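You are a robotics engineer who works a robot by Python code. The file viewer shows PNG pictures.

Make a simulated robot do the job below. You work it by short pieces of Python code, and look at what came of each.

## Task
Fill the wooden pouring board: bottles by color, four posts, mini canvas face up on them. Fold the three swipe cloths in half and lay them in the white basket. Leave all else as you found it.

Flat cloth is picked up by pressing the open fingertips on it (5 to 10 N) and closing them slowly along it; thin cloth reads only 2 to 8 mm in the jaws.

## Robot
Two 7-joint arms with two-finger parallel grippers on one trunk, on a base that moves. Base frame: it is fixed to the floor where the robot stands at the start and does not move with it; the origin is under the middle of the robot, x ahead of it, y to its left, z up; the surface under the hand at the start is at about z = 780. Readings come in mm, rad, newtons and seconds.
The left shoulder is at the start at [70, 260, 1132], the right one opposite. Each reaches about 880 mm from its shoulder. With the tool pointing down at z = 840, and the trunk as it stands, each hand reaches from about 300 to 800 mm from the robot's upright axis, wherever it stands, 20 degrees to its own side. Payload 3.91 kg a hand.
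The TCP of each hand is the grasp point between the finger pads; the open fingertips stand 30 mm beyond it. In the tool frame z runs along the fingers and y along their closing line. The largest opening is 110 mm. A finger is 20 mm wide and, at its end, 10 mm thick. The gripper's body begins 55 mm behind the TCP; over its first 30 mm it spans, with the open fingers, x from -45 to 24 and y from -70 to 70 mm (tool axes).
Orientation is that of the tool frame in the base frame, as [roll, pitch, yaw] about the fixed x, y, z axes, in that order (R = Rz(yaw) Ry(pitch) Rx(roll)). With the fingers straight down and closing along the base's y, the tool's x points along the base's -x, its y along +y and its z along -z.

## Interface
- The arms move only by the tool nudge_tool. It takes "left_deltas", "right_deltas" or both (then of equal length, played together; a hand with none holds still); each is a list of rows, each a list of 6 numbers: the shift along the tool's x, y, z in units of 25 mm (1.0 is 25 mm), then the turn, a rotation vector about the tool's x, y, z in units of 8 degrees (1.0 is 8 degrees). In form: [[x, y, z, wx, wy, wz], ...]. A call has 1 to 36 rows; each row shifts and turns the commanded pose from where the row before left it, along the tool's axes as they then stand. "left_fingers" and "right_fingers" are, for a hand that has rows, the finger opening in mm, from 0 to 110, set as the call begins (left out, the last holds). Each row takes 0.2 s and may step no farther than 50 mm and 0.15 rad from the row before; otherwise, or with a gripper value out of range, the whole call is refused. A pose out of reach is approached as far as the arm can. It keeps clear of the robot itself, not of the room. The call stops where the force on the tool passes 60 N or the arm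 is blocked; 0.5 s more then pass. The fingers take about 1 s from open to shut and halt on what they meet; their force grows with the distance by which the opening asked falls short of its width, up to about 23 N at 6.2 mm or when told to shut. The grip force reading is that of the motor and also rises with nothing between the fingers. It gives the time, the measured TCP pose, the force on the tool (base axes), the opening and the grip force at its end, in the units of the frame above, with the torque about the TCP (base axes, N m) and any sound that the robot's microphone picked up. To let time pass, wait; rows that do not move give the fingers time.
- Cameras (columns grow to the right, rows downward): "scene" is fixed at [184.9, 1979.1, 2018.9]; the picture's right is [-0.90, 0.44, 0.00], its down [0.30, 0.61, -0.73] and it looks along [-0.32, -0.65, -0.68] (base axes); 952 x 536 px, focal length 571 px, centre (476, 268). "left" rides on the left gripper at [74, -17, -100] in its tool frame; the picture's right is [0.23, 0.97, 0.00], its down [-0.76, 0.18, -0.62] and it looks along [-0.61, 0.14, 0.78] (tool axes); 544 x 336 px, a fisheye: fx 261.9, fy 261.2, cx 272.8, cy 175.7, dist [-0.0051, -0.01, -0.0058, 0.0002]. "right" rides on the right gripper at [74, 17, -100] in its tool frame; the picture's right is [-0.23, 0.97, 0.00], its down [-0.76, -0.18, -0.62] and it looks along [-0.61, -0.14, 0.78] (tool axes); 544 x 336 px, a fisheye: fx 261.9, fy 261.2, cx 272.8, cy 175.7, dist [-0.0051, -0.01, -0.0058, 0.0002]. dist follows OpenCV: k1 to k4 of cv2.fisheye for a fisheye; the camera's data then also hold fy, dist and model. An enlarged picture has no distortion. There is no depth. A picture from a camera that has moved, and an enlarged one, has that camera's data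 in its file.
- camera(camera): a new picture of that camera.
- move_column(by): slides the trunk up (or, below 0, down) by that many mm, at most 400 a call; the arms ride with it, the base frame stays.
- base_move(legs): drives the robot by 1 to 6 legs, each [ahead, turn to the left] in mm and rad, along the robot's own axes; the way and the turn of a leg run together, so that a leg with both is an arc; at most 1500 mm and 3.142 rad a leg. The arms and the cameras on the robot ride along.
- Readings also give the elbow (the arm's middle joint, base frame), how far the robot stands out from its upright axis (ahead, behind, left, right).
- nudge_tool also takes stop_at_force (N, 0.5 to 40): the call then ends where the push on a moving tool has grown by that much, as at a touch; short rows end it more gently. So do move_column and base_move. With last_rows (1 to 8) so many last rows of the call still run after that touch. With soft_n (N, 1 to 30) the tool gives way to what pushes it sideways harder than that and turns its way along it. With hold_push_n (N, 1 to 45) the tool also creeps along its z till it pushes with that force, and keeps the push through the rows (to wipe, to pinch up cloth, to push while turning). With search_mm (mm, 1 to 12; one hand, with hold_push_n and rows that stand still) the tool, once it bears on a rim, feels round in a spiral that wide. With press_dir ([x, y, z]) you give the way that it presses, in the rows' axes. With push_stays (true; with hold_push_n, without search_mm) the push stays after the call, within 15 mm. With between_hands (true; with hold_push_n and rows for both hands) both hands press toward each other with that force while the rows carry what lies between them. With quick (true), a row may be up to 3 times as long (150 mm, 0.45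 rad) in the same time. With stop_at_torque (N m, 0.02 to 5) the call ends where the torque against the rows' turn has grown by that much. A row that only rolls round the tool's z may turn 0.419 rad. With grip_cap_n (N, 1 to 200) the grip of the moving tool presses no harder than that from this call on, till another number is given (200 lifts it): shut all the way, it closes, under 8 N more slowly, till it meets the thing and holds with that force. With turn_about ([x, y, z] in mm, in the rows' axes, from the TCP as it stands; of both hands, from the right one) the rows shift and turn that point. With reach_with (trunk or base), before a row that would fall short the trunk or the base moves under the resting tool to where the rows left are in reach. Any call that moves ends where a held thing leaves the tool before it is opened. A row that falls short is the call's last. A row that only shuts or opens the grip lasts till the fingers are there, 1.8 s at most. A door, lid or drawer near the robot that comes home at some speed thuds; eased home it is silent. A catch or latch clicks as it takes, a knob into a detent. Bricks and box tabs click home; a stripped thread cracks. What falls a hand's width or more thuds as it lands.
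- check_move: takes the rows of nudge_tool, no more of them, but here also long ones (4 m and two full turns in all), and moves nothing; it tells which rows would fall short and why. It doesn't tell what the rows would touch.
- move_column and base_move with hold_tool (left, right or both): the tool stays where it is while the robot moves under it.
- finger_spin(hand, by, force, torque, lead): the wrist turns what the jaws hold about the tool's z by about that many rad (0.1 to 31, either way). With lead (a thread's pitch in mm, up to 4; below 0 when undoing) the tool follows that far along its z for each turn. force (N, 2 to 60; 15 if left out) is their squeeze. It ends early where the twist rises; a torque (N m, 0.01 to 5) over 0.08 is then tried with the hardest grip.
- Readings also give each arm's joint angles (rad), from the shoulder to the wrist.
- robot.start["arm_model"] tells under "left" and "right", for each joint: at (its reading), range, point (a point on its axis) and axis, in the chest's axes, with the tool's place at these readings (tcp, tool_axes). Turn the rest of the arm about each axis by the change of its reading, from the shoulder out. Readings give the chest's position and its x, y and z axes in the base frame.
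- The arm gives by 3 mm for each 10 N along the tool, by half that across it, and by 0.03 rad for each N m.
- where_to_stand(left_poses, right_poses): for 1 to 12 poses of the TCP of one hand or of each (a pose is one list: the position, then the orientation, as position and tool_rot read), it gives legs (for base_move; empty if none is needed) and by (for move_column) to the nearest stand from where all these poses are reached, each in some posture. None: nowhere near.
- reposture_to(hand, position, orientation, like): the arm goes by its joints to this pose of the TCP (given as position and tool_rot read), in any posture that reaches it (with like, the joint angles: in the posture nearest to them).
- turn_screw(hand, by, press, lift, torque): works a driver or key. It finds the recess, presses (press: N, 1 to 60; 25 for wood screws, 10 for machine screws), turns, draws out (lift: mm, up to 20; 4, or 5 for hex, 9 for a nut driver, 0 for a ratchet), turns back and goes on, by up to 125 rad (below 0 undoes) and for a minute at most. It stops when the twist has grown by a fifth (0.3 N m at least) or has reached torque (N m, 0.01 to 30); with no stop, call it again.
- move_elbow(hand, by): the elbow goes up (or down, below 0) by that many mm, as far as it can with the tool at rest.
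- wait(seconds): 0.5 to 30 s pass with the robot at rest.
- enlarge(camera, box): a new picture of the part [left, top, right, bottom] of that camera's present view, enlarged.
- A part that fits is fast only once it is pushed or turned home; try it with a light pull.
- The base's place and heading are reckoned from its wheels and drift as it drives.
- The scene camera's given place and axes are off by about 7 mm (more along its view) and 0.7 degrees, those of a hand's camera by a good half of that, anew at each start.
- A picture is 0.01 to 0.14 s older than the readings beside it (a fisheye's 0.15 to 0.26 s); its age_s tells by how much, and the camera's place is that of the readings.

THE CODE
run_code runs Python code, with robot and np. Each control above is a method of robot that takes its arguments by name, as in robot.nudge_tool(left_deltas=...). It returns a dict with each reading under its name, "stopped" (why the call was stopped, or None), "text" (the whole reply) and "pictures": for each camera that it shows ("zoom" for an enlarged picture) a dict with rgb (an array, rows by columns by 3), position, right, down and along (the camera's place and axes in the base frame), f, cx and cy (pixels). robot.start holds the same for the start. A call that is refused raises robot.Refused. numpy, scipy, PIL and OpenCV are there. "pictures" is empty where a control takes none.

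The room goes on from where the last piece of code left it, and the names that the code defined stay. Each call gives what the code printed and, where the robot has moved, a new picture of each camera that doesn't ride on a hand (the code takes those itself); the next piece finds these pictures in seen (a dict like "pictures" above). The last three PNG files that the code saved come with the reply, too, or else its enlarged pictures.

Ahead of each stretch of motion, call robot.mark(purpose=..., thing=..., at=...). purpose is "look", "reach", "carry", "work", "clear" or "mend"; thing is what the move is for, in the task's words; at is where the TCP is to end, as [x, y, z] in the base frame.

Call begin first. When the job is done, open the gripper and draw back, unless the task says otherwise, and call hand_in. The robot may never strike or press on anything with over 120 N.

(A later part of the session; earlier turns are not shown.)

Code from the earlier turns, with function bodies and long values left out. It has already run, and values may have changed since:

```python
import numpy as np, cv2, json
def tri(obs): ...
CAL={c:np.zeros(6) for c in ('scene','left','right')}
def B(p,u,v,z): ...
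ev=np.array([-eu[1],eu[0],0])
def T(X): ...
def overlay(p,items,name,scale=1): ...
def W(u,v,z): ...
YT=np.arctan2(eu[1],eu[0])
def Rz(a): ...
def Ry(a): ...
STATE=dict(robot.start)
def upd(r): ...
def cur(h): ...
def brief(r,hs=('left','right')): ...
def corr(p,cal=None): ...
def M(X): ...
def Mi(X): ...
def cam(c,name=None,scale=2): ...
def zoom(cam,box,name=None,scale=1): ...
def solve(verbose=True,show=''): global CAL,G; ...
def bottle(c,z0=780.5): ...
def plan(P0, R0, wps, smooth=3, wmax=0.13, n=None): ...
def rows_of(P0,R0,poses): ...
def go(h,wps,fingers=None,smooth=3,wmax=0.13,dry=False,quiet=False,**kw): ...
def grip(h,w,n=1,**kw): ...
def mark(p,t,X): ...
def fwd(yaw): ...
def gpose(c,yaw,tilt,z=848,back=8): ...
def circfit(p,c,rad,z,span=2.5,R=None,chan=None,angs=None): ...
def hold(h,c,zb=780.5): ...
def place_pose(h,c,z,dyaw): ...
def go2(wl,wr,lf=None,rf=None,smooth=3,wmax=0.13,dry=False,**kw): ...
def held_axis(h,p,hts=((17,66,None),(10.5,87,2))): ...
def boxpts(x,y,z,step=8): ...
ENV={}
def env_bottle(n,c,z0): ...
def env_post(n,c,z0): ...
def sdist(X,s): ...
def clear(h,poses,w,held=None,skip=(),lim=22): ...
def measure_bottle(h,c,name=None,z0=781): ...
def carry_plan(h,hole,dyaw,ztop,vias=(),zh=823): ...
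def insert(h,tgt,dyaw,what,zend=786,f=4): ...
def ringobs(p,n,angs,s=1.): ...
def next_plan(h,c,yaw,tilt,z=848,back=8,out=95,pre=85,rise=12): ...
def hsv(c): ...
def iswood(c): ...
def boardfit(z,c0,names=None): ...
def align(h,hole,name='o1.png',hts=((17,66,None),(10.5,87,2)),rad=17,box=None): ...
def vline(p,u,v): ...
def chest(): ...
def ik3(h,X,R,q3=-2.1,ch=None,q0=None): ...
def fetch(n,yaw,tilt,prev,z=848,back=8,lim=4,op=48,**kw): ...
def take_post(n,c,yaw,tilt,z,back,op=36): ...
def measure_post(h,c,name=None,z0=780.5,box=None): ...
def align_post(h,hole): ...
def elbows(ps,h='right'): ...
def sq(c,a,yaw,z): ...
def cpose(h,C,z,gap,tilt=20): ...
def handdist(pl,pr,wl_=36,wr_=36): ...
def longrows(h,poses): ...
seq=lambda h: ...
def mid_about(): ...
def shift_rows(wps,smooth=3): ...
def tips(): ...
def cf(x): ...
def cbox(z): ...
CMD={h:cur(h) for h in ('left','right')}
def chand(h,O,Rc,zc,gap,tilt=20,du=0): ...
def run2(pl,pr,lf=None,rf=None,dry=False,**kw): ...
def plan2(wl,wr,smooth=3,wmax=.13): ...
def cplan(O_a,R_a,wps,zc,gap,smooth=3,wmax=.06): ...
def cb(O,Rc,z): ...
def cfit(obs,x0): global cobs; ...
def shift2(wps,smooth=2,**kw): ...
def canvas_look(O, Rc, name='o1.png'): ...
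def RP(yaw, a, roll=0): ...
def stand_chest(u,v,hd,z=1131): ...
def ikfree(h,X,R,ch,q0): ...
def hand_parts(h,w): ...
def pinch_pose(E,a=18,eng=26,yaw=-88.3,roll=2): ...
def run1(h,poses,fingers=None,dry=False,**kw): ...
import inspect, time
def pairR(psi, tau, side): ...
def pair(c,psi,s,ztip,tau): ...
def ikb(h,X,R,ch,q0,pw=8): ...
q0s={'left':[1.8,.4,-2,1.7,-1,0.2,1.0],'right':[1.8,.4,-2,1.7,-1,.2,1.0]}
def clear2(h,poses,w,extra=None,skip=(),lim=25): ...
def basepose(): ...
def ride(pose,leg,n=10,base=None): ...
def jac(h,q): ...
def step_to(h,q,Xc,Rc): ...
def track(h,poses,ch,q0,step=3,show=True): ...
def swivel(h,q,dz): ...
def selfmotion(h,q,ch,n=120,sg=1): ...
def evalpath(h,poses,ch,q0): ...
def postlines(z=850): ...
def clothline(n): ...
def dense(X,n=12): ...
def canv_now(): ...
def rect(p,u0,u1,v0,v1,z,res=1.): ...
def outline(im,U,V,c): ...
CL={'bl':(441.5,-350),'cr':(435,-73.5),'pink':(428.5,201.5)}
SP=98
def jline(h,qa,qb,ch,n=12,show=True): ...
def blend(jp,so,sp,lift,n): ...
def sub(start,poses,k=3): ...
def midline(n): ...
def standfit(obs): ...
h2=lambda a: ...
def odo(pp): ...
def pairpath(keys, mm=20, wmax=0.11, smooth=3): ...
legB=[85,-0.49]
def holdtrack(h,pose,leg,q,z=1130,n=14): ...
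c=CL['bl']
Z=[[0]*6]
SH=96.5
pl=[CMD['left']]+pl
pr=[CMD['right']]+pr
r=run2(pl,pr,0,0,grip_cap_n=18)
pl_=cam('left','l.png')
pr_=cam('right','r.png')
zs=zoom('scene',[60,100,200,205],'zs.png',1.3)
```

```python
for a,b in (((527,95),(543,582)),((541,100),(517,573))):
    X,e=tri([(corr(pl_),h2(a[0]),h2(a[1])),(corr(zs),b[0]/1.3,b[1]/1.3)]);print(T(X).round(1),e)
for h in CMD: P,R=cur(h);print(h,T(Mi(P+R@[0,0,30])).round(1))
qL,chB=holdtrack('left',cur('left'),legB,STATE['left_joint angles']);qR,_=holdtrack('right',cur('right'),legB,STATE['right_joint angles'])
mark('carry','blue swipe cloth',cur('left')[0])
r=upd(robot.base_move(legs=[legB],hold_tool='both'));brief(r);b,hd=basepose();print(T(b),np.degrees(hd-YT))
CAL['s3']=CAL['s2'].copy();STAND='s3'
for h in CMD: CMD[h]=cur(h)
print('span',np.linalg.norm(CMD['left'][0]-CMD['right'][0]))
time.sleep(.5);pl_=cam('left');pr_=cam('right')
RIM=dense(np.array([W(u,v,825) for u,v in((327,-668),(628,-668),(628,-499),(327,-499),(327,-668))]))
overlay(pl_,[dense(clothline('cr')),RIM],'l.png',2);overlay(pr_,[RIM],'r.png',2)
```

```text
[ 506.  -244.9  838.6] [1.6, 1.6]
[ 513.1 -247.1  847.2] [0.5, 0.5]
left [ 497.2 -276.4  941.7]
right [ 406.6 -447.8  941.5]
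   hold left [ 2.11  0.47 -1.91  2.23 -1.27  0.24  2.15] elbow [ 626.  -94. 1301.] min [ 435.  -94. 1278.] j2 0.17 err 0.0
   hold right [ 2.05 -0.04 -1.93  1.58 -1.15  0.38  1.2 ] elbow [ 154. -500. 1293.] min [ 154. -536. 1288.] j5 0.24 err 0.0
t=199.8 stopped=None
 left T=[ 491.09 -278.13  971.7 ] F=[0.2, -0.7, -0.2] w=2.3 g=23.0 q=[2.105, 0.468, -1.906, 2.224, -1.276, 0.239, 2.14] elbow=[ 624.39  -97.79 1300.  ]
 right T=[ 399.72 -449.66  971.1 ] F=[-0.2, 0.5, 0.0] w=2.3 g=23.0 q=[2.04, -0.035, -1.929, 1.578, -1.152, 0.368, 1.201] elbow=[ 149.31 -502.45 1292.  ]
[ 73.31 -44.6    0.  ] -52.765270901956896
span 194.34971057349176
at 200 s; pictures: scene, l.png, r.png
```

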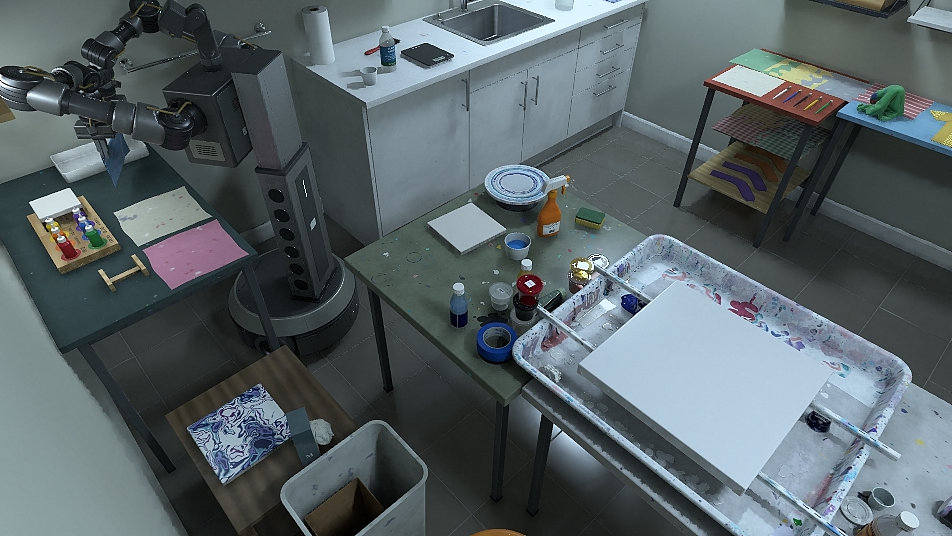

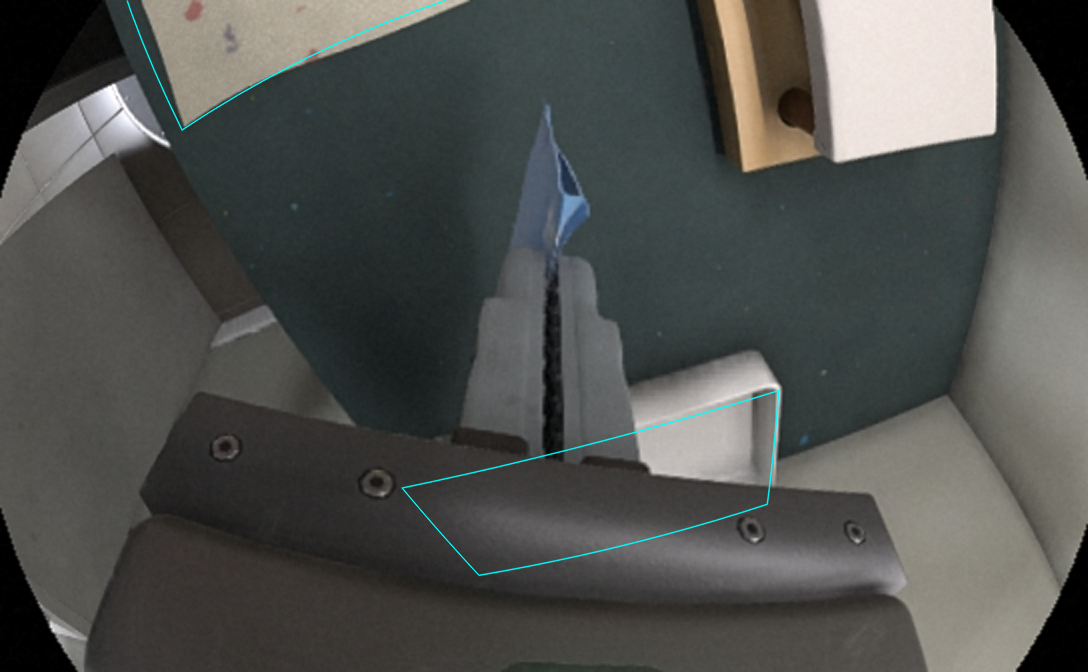

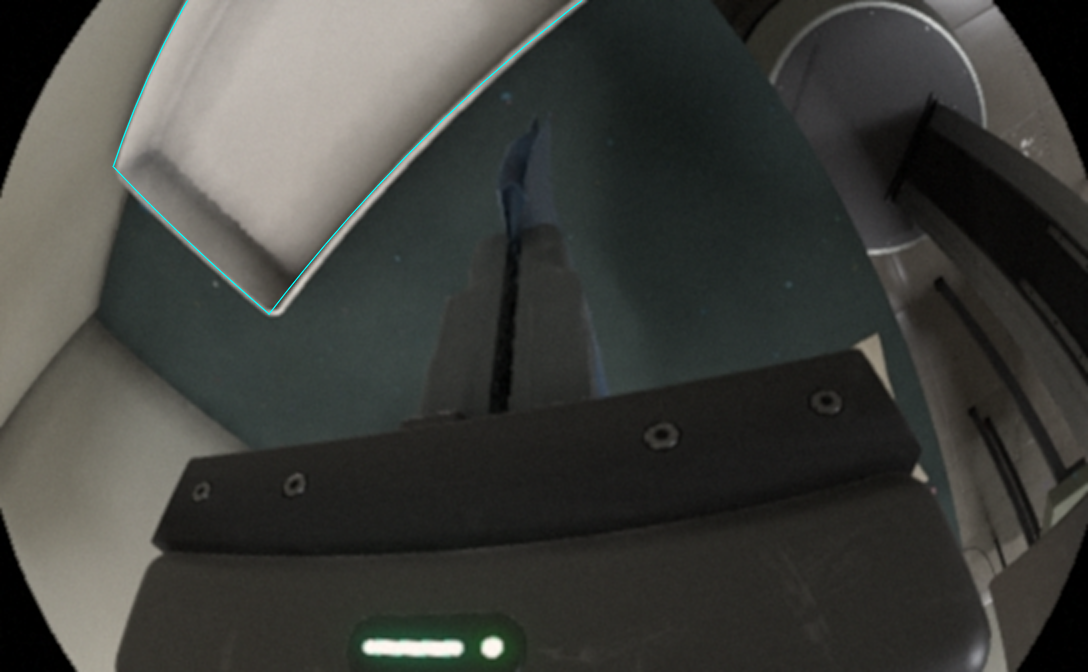

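```python
def pairnow():
    tips={h:T(Mi(P+R@[0,0,30])) for h,(P,R) in CMD.items()};d=tips['left']-tips['right'];m=(tips['left']+tips['right'])/2
    return (m[0],m[1],np.degrees(np.arctan2(d[1],d[0])),np.linalg.norm(d)/2,m[2],np.degrees(np.arccos(-CMD['left'][1][2,2])))
k0=pairnow();print(np.round(k0,1))
pl,pr=pairpath([k0,(474,-520,12,SH,950,24,20),(477,-600,0,SH,945,30,18),(477,-628,0,SH,915,30,12)])
track('left',pl,chest(),STATE['left_joint angles'],0);track('right',pr,chest(),STATE['right_joint angles'],0)
clear2('left',pl,4,lim=45);clear2('right',pr,4,lim=45);run2(pl,pr,dry=True)
mark('carry','blue swipe cloth',odo(pair((477,-545),0,SH,792,25))['left'][0])
r=run2(pl,pr)
time.sleep(.7);pl_=cam('left');pr_=cam('right')
overlay(pl_,[RIM],'l.png',2);overlay(pr_,[RIM],'r.png',2);zs=zoom('scene',[35,90,175,195],'zs.png',1.3)
```

```text
[ 449.3 -366.    61.7   97.2  941.6    5.9]
   left end [ 1.81  0.06 -2.09  0.93 -0.76  0.31  0.44] elbow [ 545. -240. 1205.] min [ 545. -240. 1205.] max [ 624. -101. 1300.] margin j5 0.19 err 0.0
   right end [ 1.95 -0.06 -2.12  1.36 -1.33  0.01  2.02] elbow [ 162. -511. 1254.] min [ 124. -524. 1254.] max [ 162. -501. 1294.] margin j5 0.09 err 0.0
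 clear left {('finger', 'sidewall'): (37.6, 21), ('body', 'sidewall'): (41.9, 21)}
 clear right {('finger', 'sidewall'): (37.6, 21), ('body', 'sidewall'): (41.9, 21)}
22 every row is in reach
t=204.9 stopped=None
 left T=[ 573.55 -611.97  940.6 ] F=[-0.2, -0.5, -0.2] w=2.3 g=22.6 q=[1.81, 0.056, -2.105, 0.927, -0.752, 0.318, 0.456] elbow=[ 544.69 -240.79 1206.  ]
 right T=[ 380.62 -612.93  941.1 ] F=[-0.6, -0.1, -0.1] w=2.3 g=23.0 q=[1.991, -0.082, -2.21, 1.389, -1.244, 0.07, 2.058] elbow=[ 165.36 -500.64 1268.  ]
 left joints allow a turn about the tool's z of: [3.84, -5.934]
 right joints allow a turn about the tool's z of: [1.047, -5.236]
 err left [ 0.02 -0.18 -0.38] [0.08 0.14 0.19] F [-0.33 -0.43 -0.2 ]
 err right [ 0.08 -0.22  0.12] [-0.22 -0.06  0.17] F [-0.61  0.06 -0.1 ]
at 206 s; pictures: scene, l.png, r.png, zs.png
```

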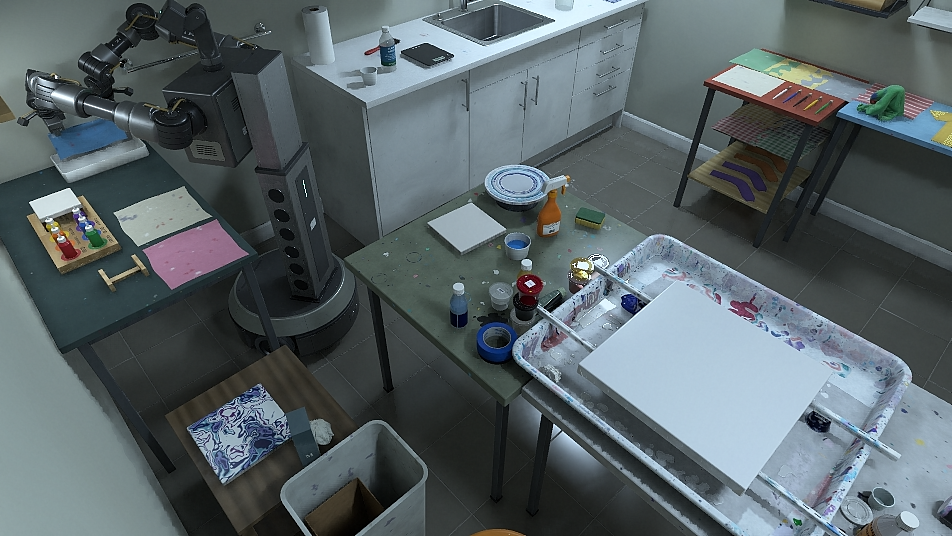

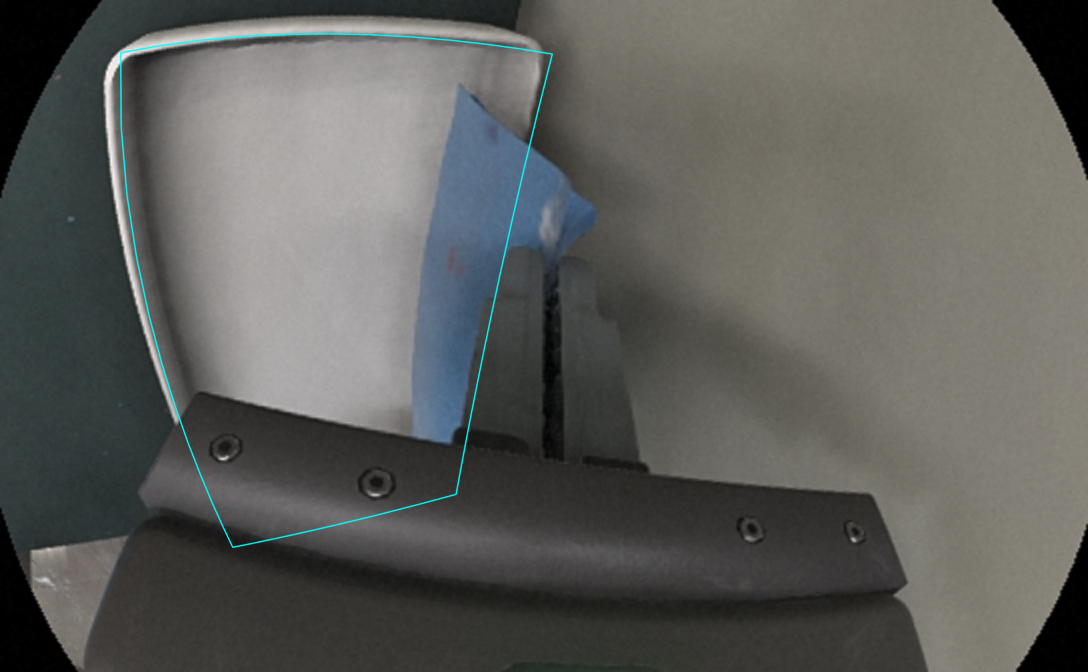

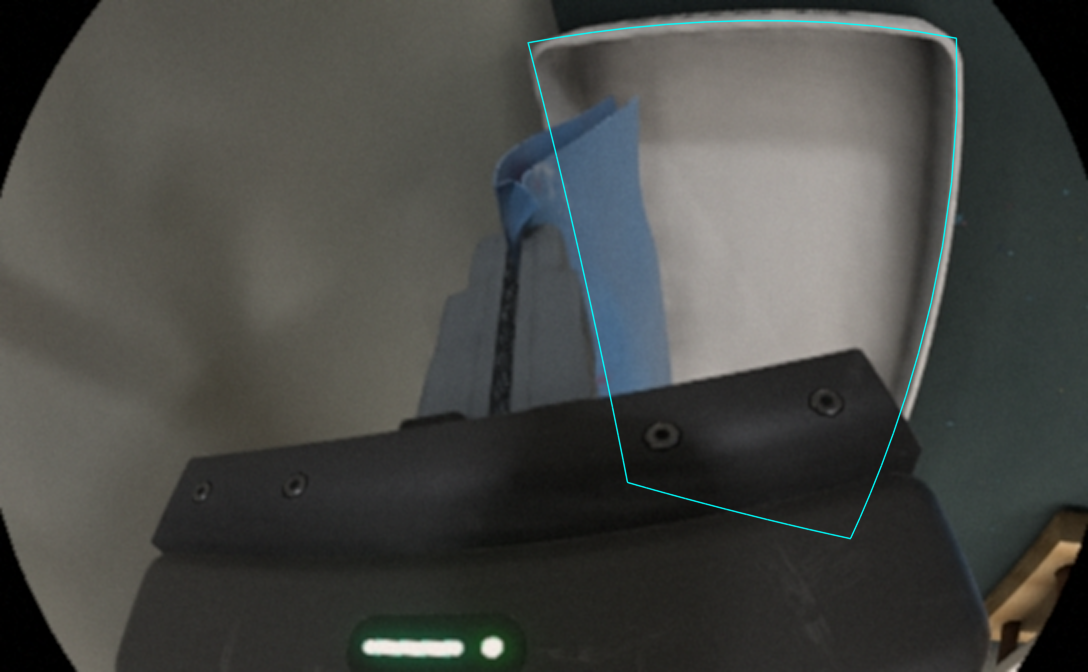

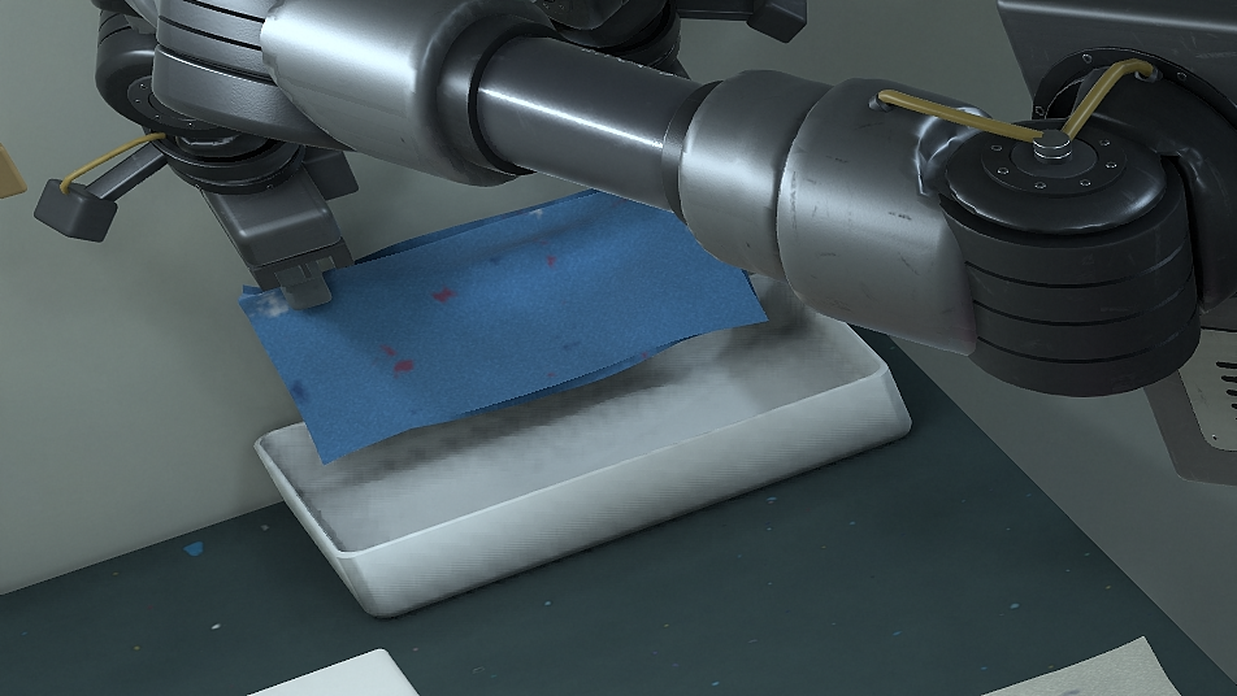

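```python
for p,a,b in ((pl_,(459,84),(327,464)),(pr_,(638,97),(767,321)),(pl_,(112,60),(342,555)),(pl_,(538,45),(257,444)),(pr_,(953,40),(885,369))):
    X,e=tri([(corr(p),h2(a[0]),h2(a[1])),(corr(zs),b[0]/1.3,b[1]/1.3)]);print(T(X).round(1),e)
for p,pts in ((pl_,((140,70),(150,200),(185,380),(480,55),(300,40),(118,200))),(pr_,((915,40),(915,200),(880,340),(590,70),(750,30),(957,200)))):
    print([T(B(p,h2(a),h2(b),783)).round() for a,b in pts],'at 825',T(B(p,h2(pts[-1][0]),h2(pts[-1][1]),825)).round())
zl=zoom('left',[40,0,300,230],'zl.png',1.7);zr=zoom('right',[240,0,500,230],'zr.png',1.7)
```

```text
[ 606.4 -635.9  810.7] [0.9, 0.9]
[ 359.  -627.3  816. ] [0.5, 0.5]
[ 626.1 -496.   826.1] [0.2, 0.2]
[ 630.8 -661.8  822.8] [0.3, 0.3]
[ 328.2 -500.7  827. ] [0.3, 0.3]
[array([ 614., -498.,  783.]), array([ 553., -500.,  783.]), array([ 443., -500.,  783.]), array([ 617., -655.,  783.]), array([ 621., -570.,  783.]), array([ 555., -484.,  783.])] at 825 [ 572. -495.  825.]
[array([ 335., -509.,  783.]), array([ 409., -507.,  783.]), array([ 493., -514.,  783.]), array([ 350., -664.,  783.]), array([ 335., -582.,  783.]), array([ 406., -486.,  783.])] at 825 [ 389. -496.  825.]
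at 206 s; pictures: zl.png, zr.png
```

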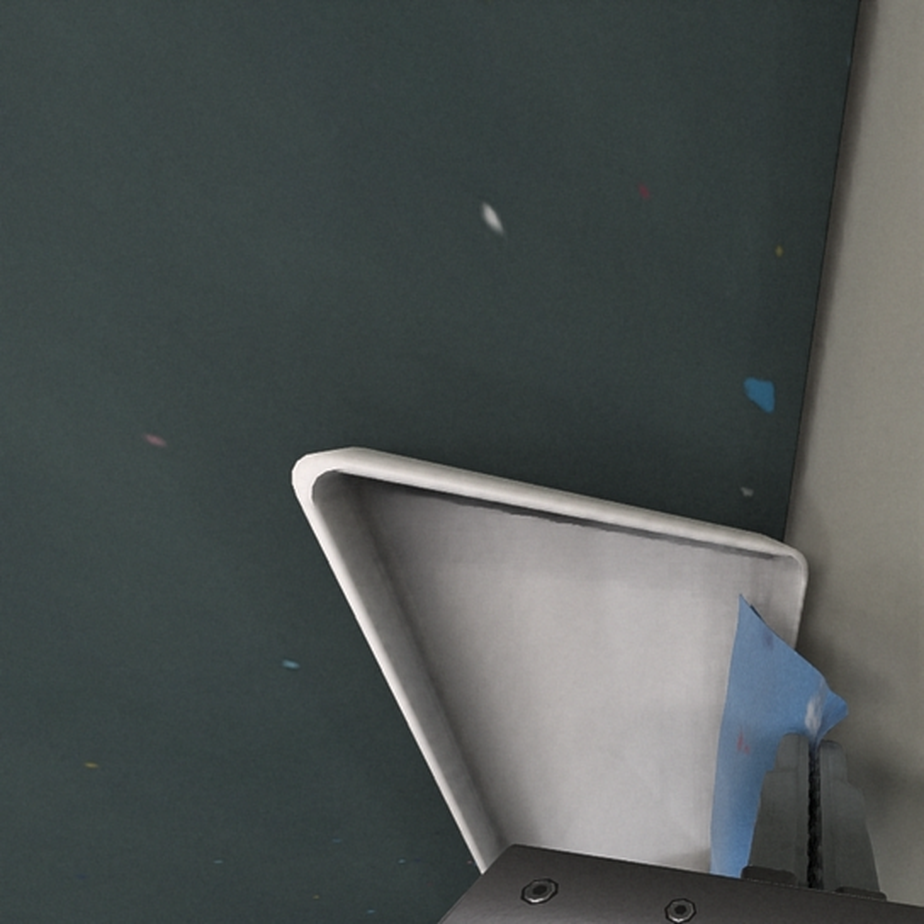

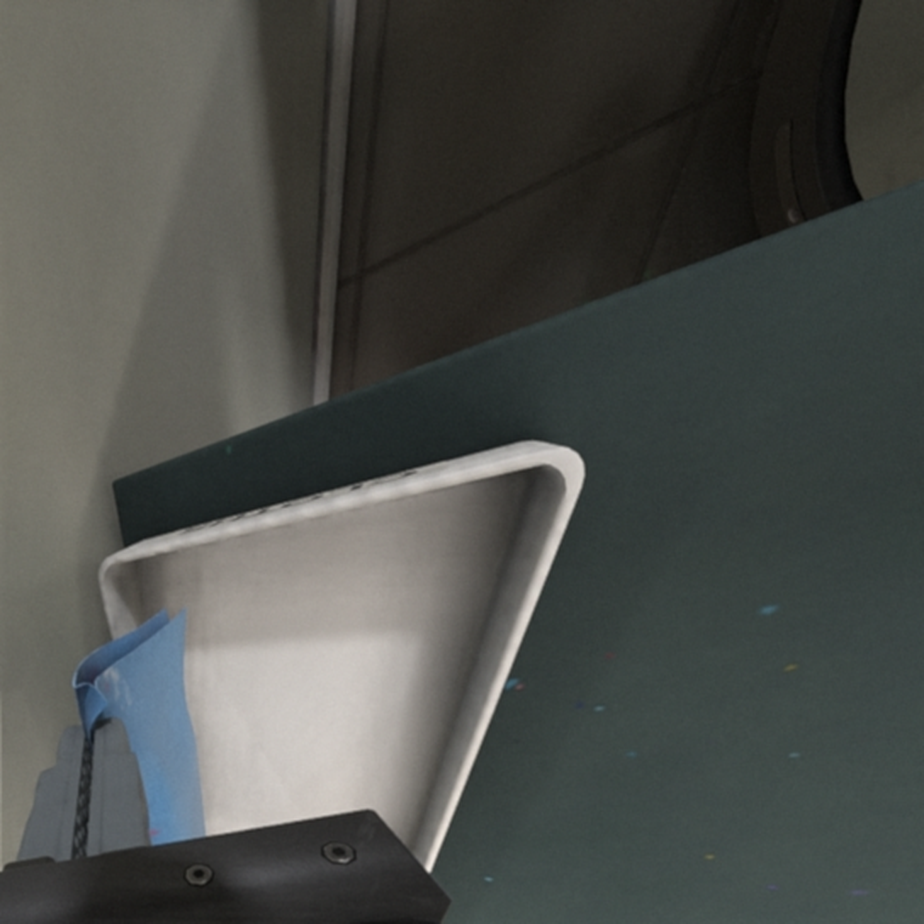

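```python
ENV['basket']=[('b',326,630,-501,-494,781,826),('b',326,630,-666,-659,781,826),('b',326,332,-666,-494,781,826),('b',624,630,-666,-494,781,826)]
def laykeys(uc,zf,L,v0=-644,v1=-547,t0=30,t1=21,mix=.6):
    ks=[]
    for f in np.linspace(0,1,9):
        th=f*np.pi/2;s=mix*np.sin(th)+(1-mix)*f;cc=mix*np.cos(th)+(1-mix)*(1-f)
        ks.append((uc,v0+(v1-v0)*s,0,SH,zf+12+(L-10)*cc,t0+(t1-t0)*f*f,10))
    return ks
k0=pairnow();ks=laykeys(473,783,105)
pl,pr=pairpath([k0,(474,-641,0,SH,903,30,9)]+ks,smooth=2)
track('left',pl,chest(),STATE['left_joint angles'],0);track('right',pr,chest(),STATE['right_joint angles'],0)
clear2('left',pl,4,lim=25);clear2('right',pr,4,lim=25);clear2('right',pr[-1:]*2,18,lim=25);run2(pl,pr,dry=True)
mark('carry','blue swipe cloth',pl[-1][0])
r=run2(pl,pr)
time.sleep(.6);pl_=cam('left','l.png');pr_=cam('right','r.png');zs=zoom('scene',[35,100,175,205],'zs.png',1.3)
```

```text
left end [ 1.69  0.16 -2.15  1.17 -0.75  0.16  0.49] elbow [ 580. -220. 1161.] min [ 530. -255. 1161.] max [ 585. -213. 1203.] margin j2 0.40 err 0.0
   right end [ 1.79 -0.12 -2.19  1.46 -1.17 -0.01  2.22] elbow [ 188. -507. 1195.] min [ 165. -510. 1195.] max [ 188. -501. 1265.] margin j5 0.23 err 0.0
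 clear left {('finger', 'sidewall'): (23.9, 2), ('finger', 'table'): (9.7, 18), ('finger', 'basket'): (14.8, 18)}
 clear right {('finger', 'sidewall'): (23.9, 2), ('finger', 'table'): (9.7, 18), ('finger', 'basket'): (14.8, 18)}
 clear right {('finger', 'table'): (7.2, 1), ('finger', 'basket'): (7.8, 0)}
19 every row is in reach
t=210.0 stopped=None
 left T=[ 569.4 -534.2  823.6] F=[-0.3, -0.4, 1.8] w=2.3 g=23.1 q=[1.696, 0.164, -2.149, 1.173, -0.752, 0.164, 0.49] elbow=[ 580.6  -219.54 1162.  ]
 right T=[ 375.99 -535.34  823.8 ] F=[-0.3, 0.2, 3.1] w=2.3 g=22.9 q=[1.799, -0.124, -2.206, 1.47, -1.161, -0.002, 2.227] elbow=[ 189.04 -505.06 1198.  ]
 left joints allow a turn about the tool's z of: [3.665, -3.142]
 right joints allow a turn about the tool's z of: [0.873, -5.411]
 err left [0.23 0.86 0.59] [-0.03  0.11  0.08] F [-0.4  -0.31  1.8 ]
 err right [-0.18  0.64  0.79] [-0.28 -0.08  0.05] F [-0.24  0.27  3.1 ]
at 210 s; pictures: scene, l.png, r.png, zs.png
```

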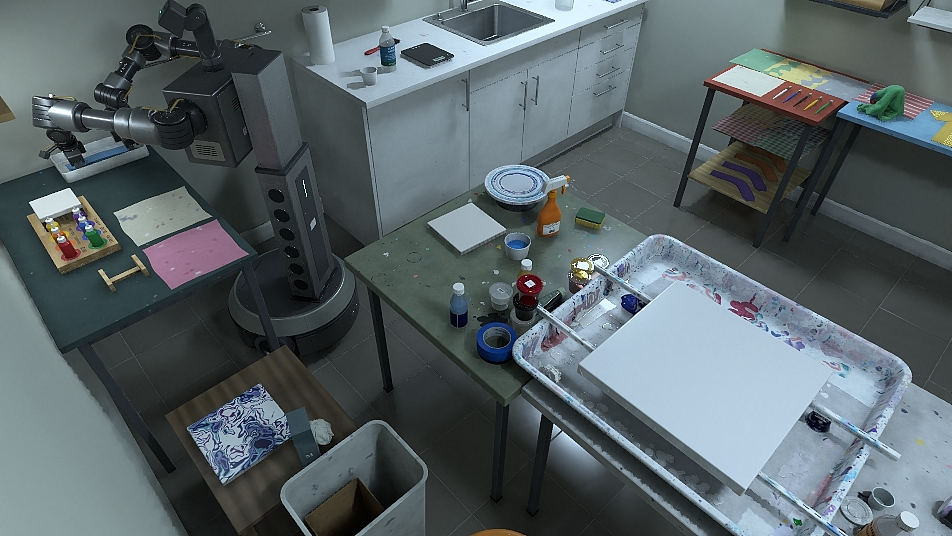

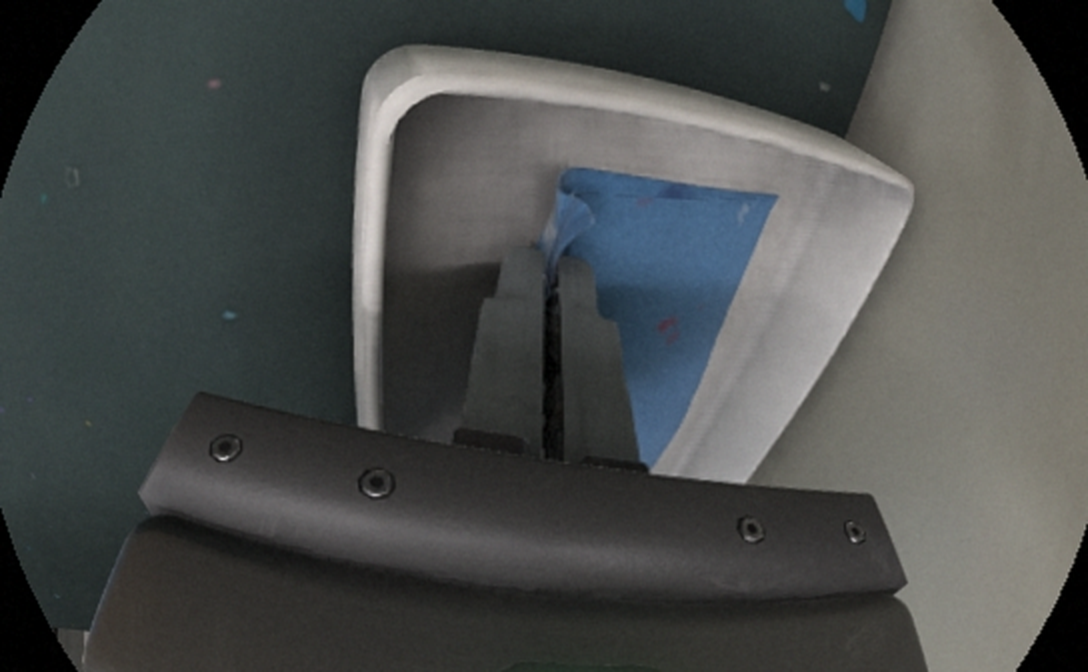

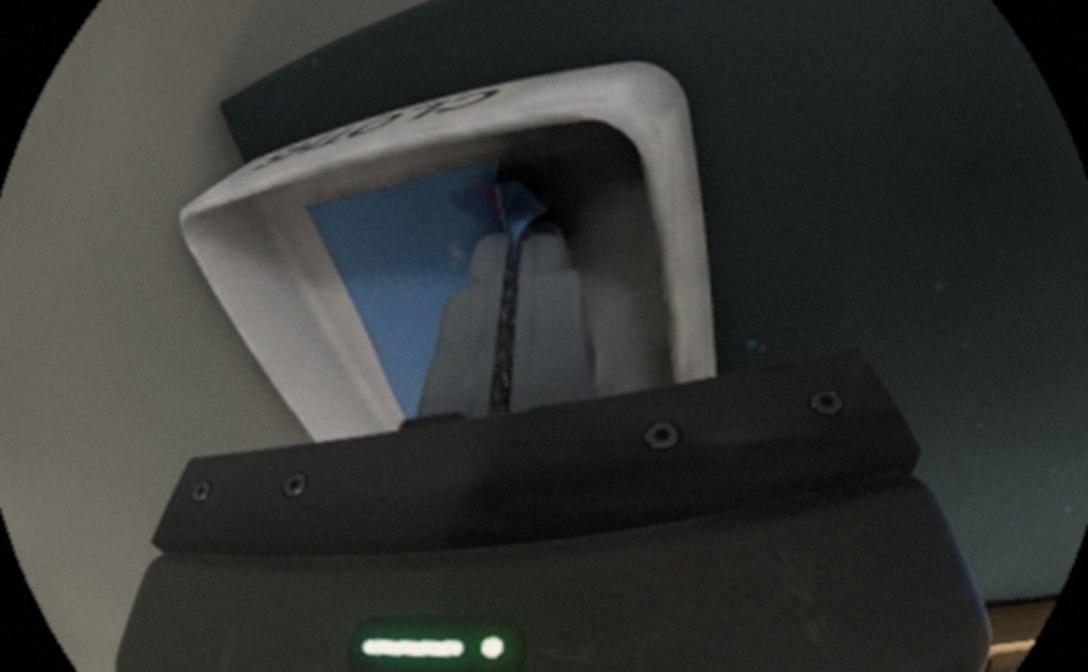

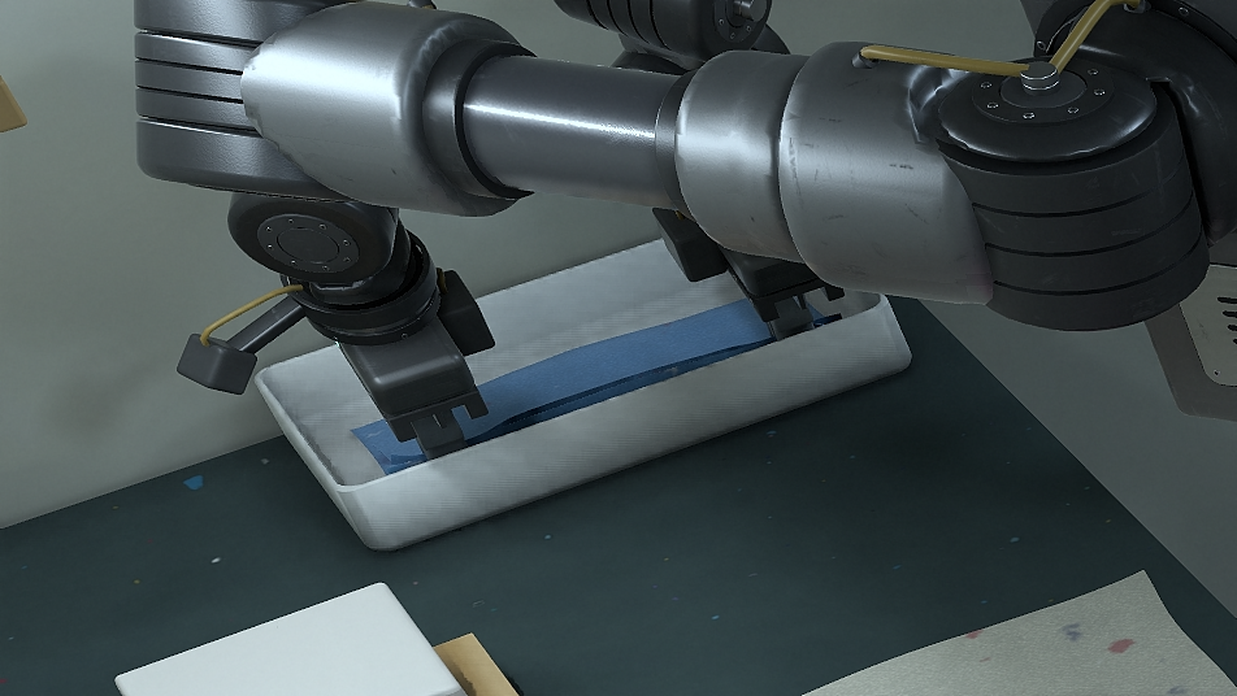

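```python
def backoff(ds,dv=0):
    o=[]
    for h in('left','right'):
        P,R=CMD[h];o.append([(P+R@[0,0,-d]+ev*dv*min(d/15,1),R) for d in ds])
    return o
pl,pr=backoff((2,2,2,2,6,13,23,36,52,66,72),2)
clear2('left',pl,17,lim=15)
mark('clear','blue swipe cloth',pl[-1][0])
r=run2(pl,pr,17,17)
time.sleep(.6);pl_=cam('left','l.png');pr_=cam('right','r.png');zl=zoom('left',[170,30,370,230],'zl.png',1.7)
```

```text
clear left {('finger', 'table'): (9.2, 0), ('finger', 'basket'): (6.4, 6)}
t=212.6 stopped=None
 left T=[ 569.46 -507.15  890.  ] F=[-0.2, -0.7, -0.1] w=17.5 g=0.0 q=[1.84, 0.255, -2.115, 1.37, -0.822, 0.166, 0.559] elbow=[ 599.51 -188.43 1215.  ]
 right T=[ 375.78 -508.53  890.3 ] F=[-0.3, 0.0, 0.0] w=17.5 g=0.0 q=[1.925, -0.122, -2.098, 1.574, -1.257, 0.077, 2.295] elbow=[ 182.74 -494.   1246.  ]
 left joints allow a turn about the tool's z of: [3.84, -2.793]
 right joints allow a turn about the tool's z of: [0.698, -5.411]
 err left [ 0.41  0.11 -0.23] [-0.03  0.11  0.08] F [-0.38 -0.62 -0.1 ]
 err right [-0.27 -0.35  0.07] [-0.28 -0.08 -0.  ] F [-0.29  0.08  0.  ]
at 213 s; pictures: scene, l.png, r.png, zl.png
```

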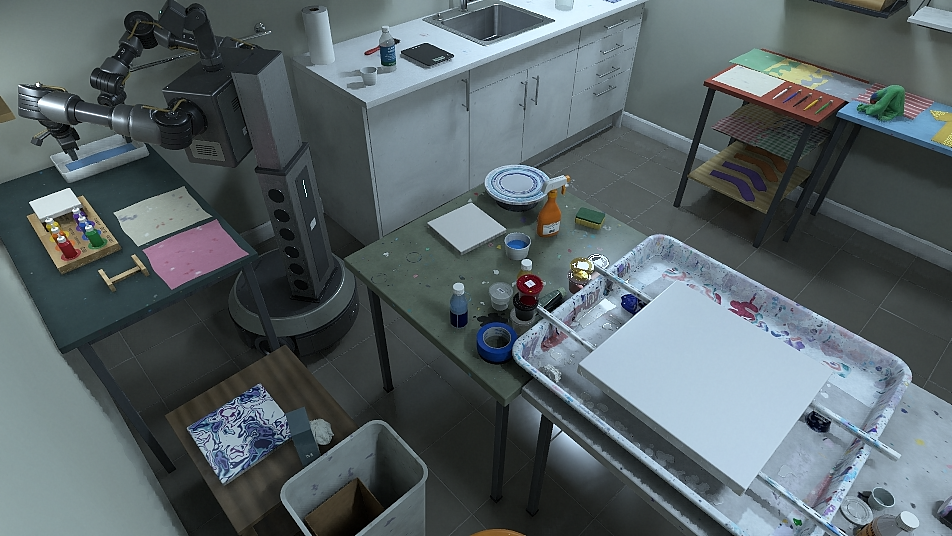

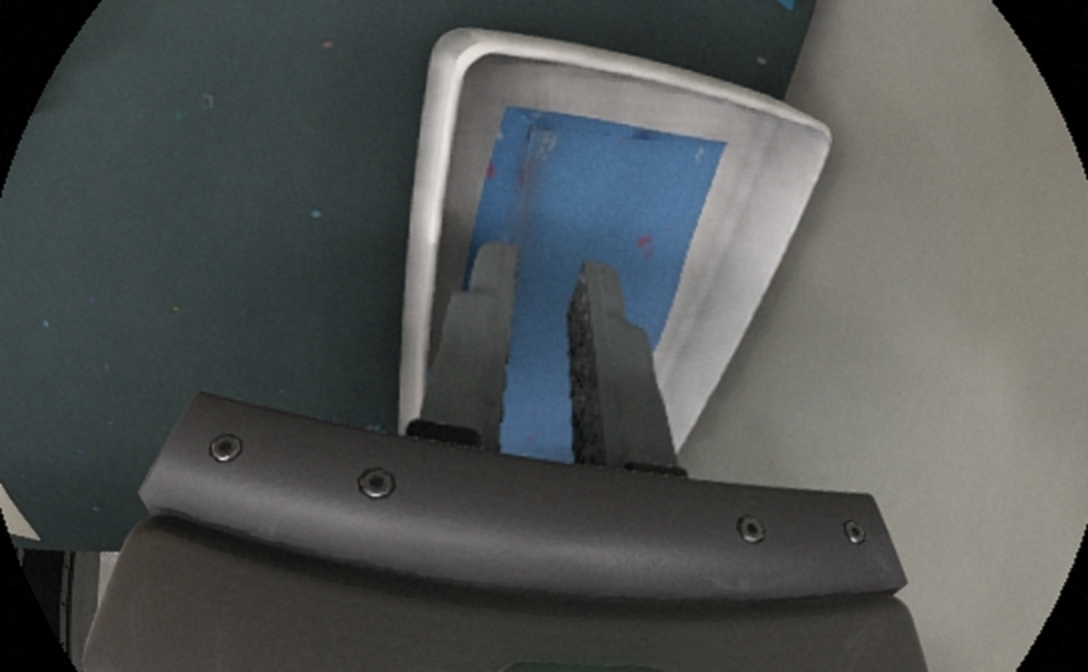

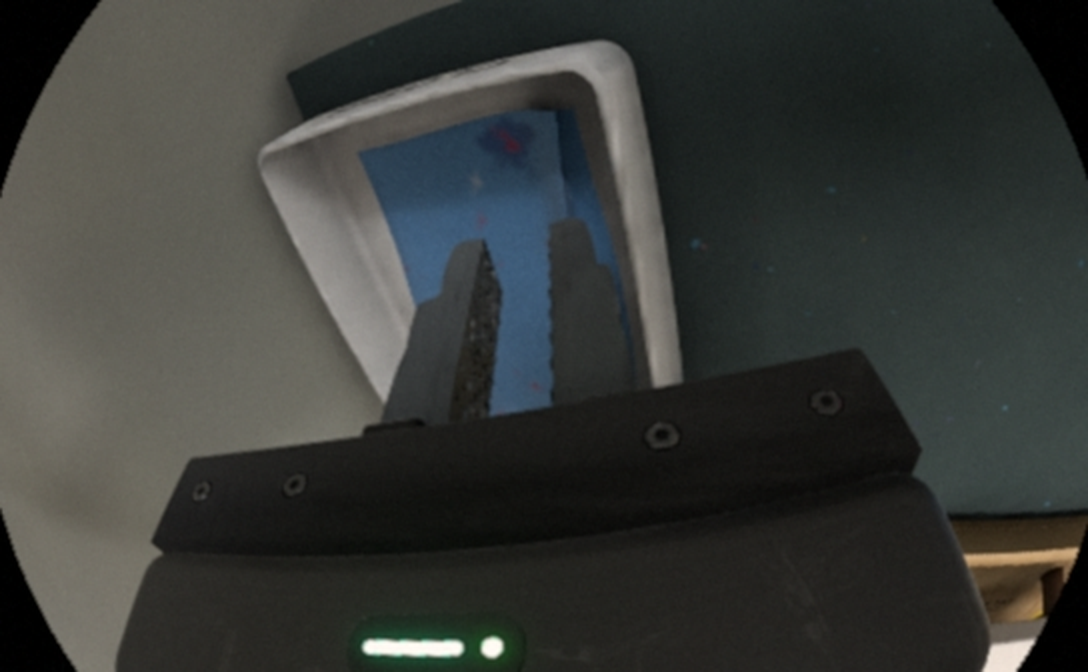

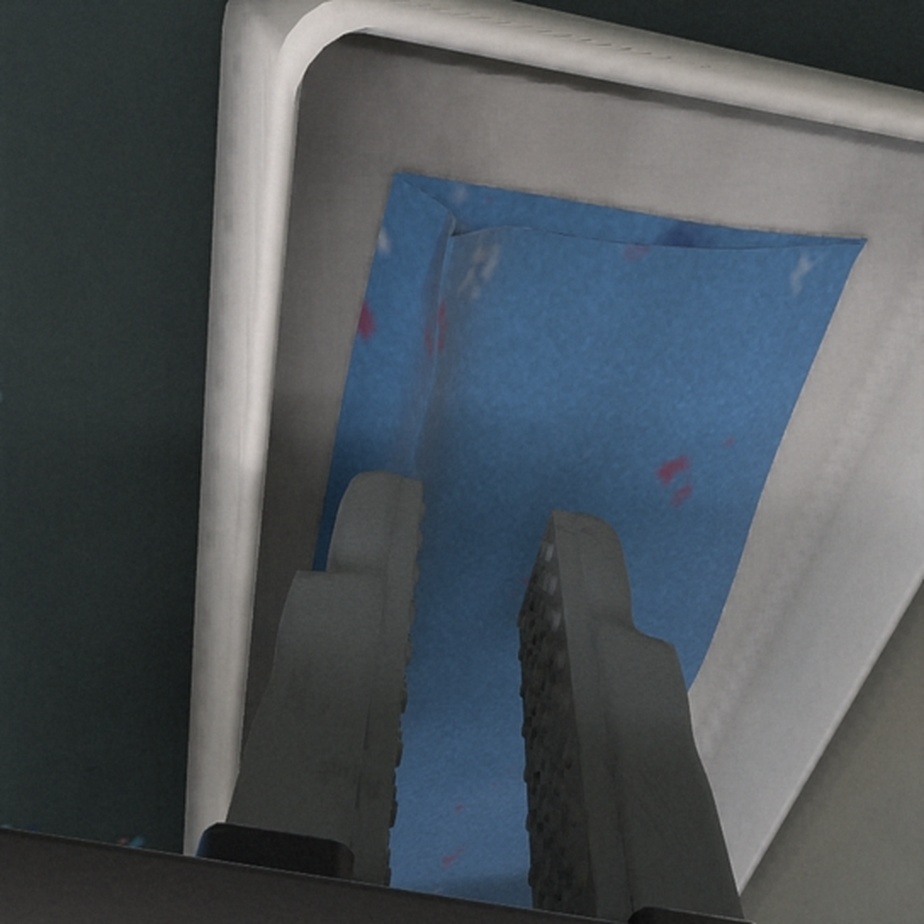

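```python
for p,pts in ((pl_,((506,107),(726,143),(527,122))),(pr_,((574,111),(360,153),(555,111)))): print([T(B(p,h2(a),h2(b),792)).round() for a,b in pts])
zs=zoom('scene',[45,120,160,190],'zs.png',1.3)
zr=zoom('right',[160,30,340,210],'zr.png',1.7)
def chest_at(leg,z=1130):
    b,hd=basepose();a=leg[1];nb=b+leg[0]*np.sinc(a/2/np.pi)*np.array([np.cos(hd+a/2),np.sin(hd+a/2),0])+[0,0,z];return nb,Rz(hd+a)
for nm,hds in(('cr',(-10,-15,-20,-25,-30)),('pink',(10,15,20,25))):
    for hd in hds:
        pp=odo(pair(CL[nm],90,SP,781,0));ch=stand_chest(73,-45,hd,1130)
        print(nm,hd,*[ikb(h,*pp[h],ch,q0s[h]) for h in pp],sep='\n    ')
```

```text
[array([ 603., -522.,  792.]), array([ 605., -631.,  792.]), array([ 598., -532.,  792.])]
[array([ 351., -522.,  792.]), array([ 352., -634.,  792.]), array([ 350., -530.,  792.])]
cr
    -10
    (array([ 1.78,  0.2 , -2.11,  2.36, -1.07, -0.19,  2.24]), 0.0, array([ 561.,  182., 1193.]), 0.15)
    (array([ 1.77,  0.06, -2.04,  2.12, -1.08, -0.06,  1.82]), 0.0, array([ 467., -373., 1191.]), 0.39)
cr
    -15
    (array([ 1.79,  0.26, -2.16,  2.44, -1.06, -0.24,  2.32]), 0.0, array([ 581.,  162., 1195.]), 0.07)
    (array([ 1.76, -0.02, -2.02,  2.04, -1.08, -0.03,  1.74]), 0.0, array([ 443., -377., 1189.]), 0.38)
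cr
    -20
    (array([ 1.88,  0.25, -2.35,  2.51, -0.88, -0.33,  2.38]), 0.1, array([ 591.,  119., 1224.]), 0.0)
    (array([ 1.76, -0.1 , -2.  ,  1.95, -1.09,  0.01,  1.66]), 0.0, array([ 419., -379., 1186.]), 0.3)
cr
    -25
    (array([ 1.96,  0.22, -2.57,  2.51, -0.66, -0.36,  2.34]), 16.1, array([ 596.,   70., 1247.]), 0.0)
    (array([ 1.75, -0.18, -1.98,  1.87, -1.1 ,  0.04,  1.58]), 0.0, array([ 396., -378., 1183.]), 0.22)
cr
    -30
    (array([ 1.92,  0.34, -2.57,  2.51, -0.71, -0.36,  2.34]), 34.2, array([ 621.,   64., 1229.]), 0.0)
    (array([ 1.74, -0.26, -1.96,  1.78, -1.11,  0.07,  1.49]), 0.0, array([ 373., -375., 1178.]), 0.14)
pink
    10
    (array([ 1.78,  0.71, -2.12,  2.23, -1.14, -0.12,  1.28]), 0.0, array([ 353.,  499., 1177.]), 0.28)
    (array([ 1.72, -0.29, -1.94,  1.73, -1.14,  0.08,  2.18]), 0.0, array([ 510.,  -94., 1173.]), 0.11)
pink
    15
    (array([ 1.77,  0.59, -2.11,  2.15, -1.12, -0.08,  1.23]), 0.0, array([ 338.,  491., 1181.]), 0.34)
    (array([ 1.73, -0.21, -1.96,  1.82, -1.12,  0.05,  2.27]), 0.0, array([ 529.,  -82., 1177.]), 0.19)
pink
    20
    (array([ 1.77,  0.48, -2.1 ,  2.06, -1.11, -0.04,  1.18]), 0.0, array([ 322.,  482., 1184.]), 0.36)
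    (array([ 1.74, -0.13, -1.98,  1.91, -1.11,  0.02,  2.35]), 0.0, array([ 547.,  -68., 1181.]), 0.27)
pink
    25
    (array([ 1.77,  0.36, -2.09,  1.97, -1.09,  0.  ,  1.12]), 0.0, array([ 306.,  471., 1185.]), 0.37)
    (array([ 1.75, -0.05, -2.  ,  2.  , -1.1 , -0.01,  2.44]), 0.0, array([ 565.,  -52., 1184.]), 0.35)
at 213 s; pictures: zs.png, zr.png
```

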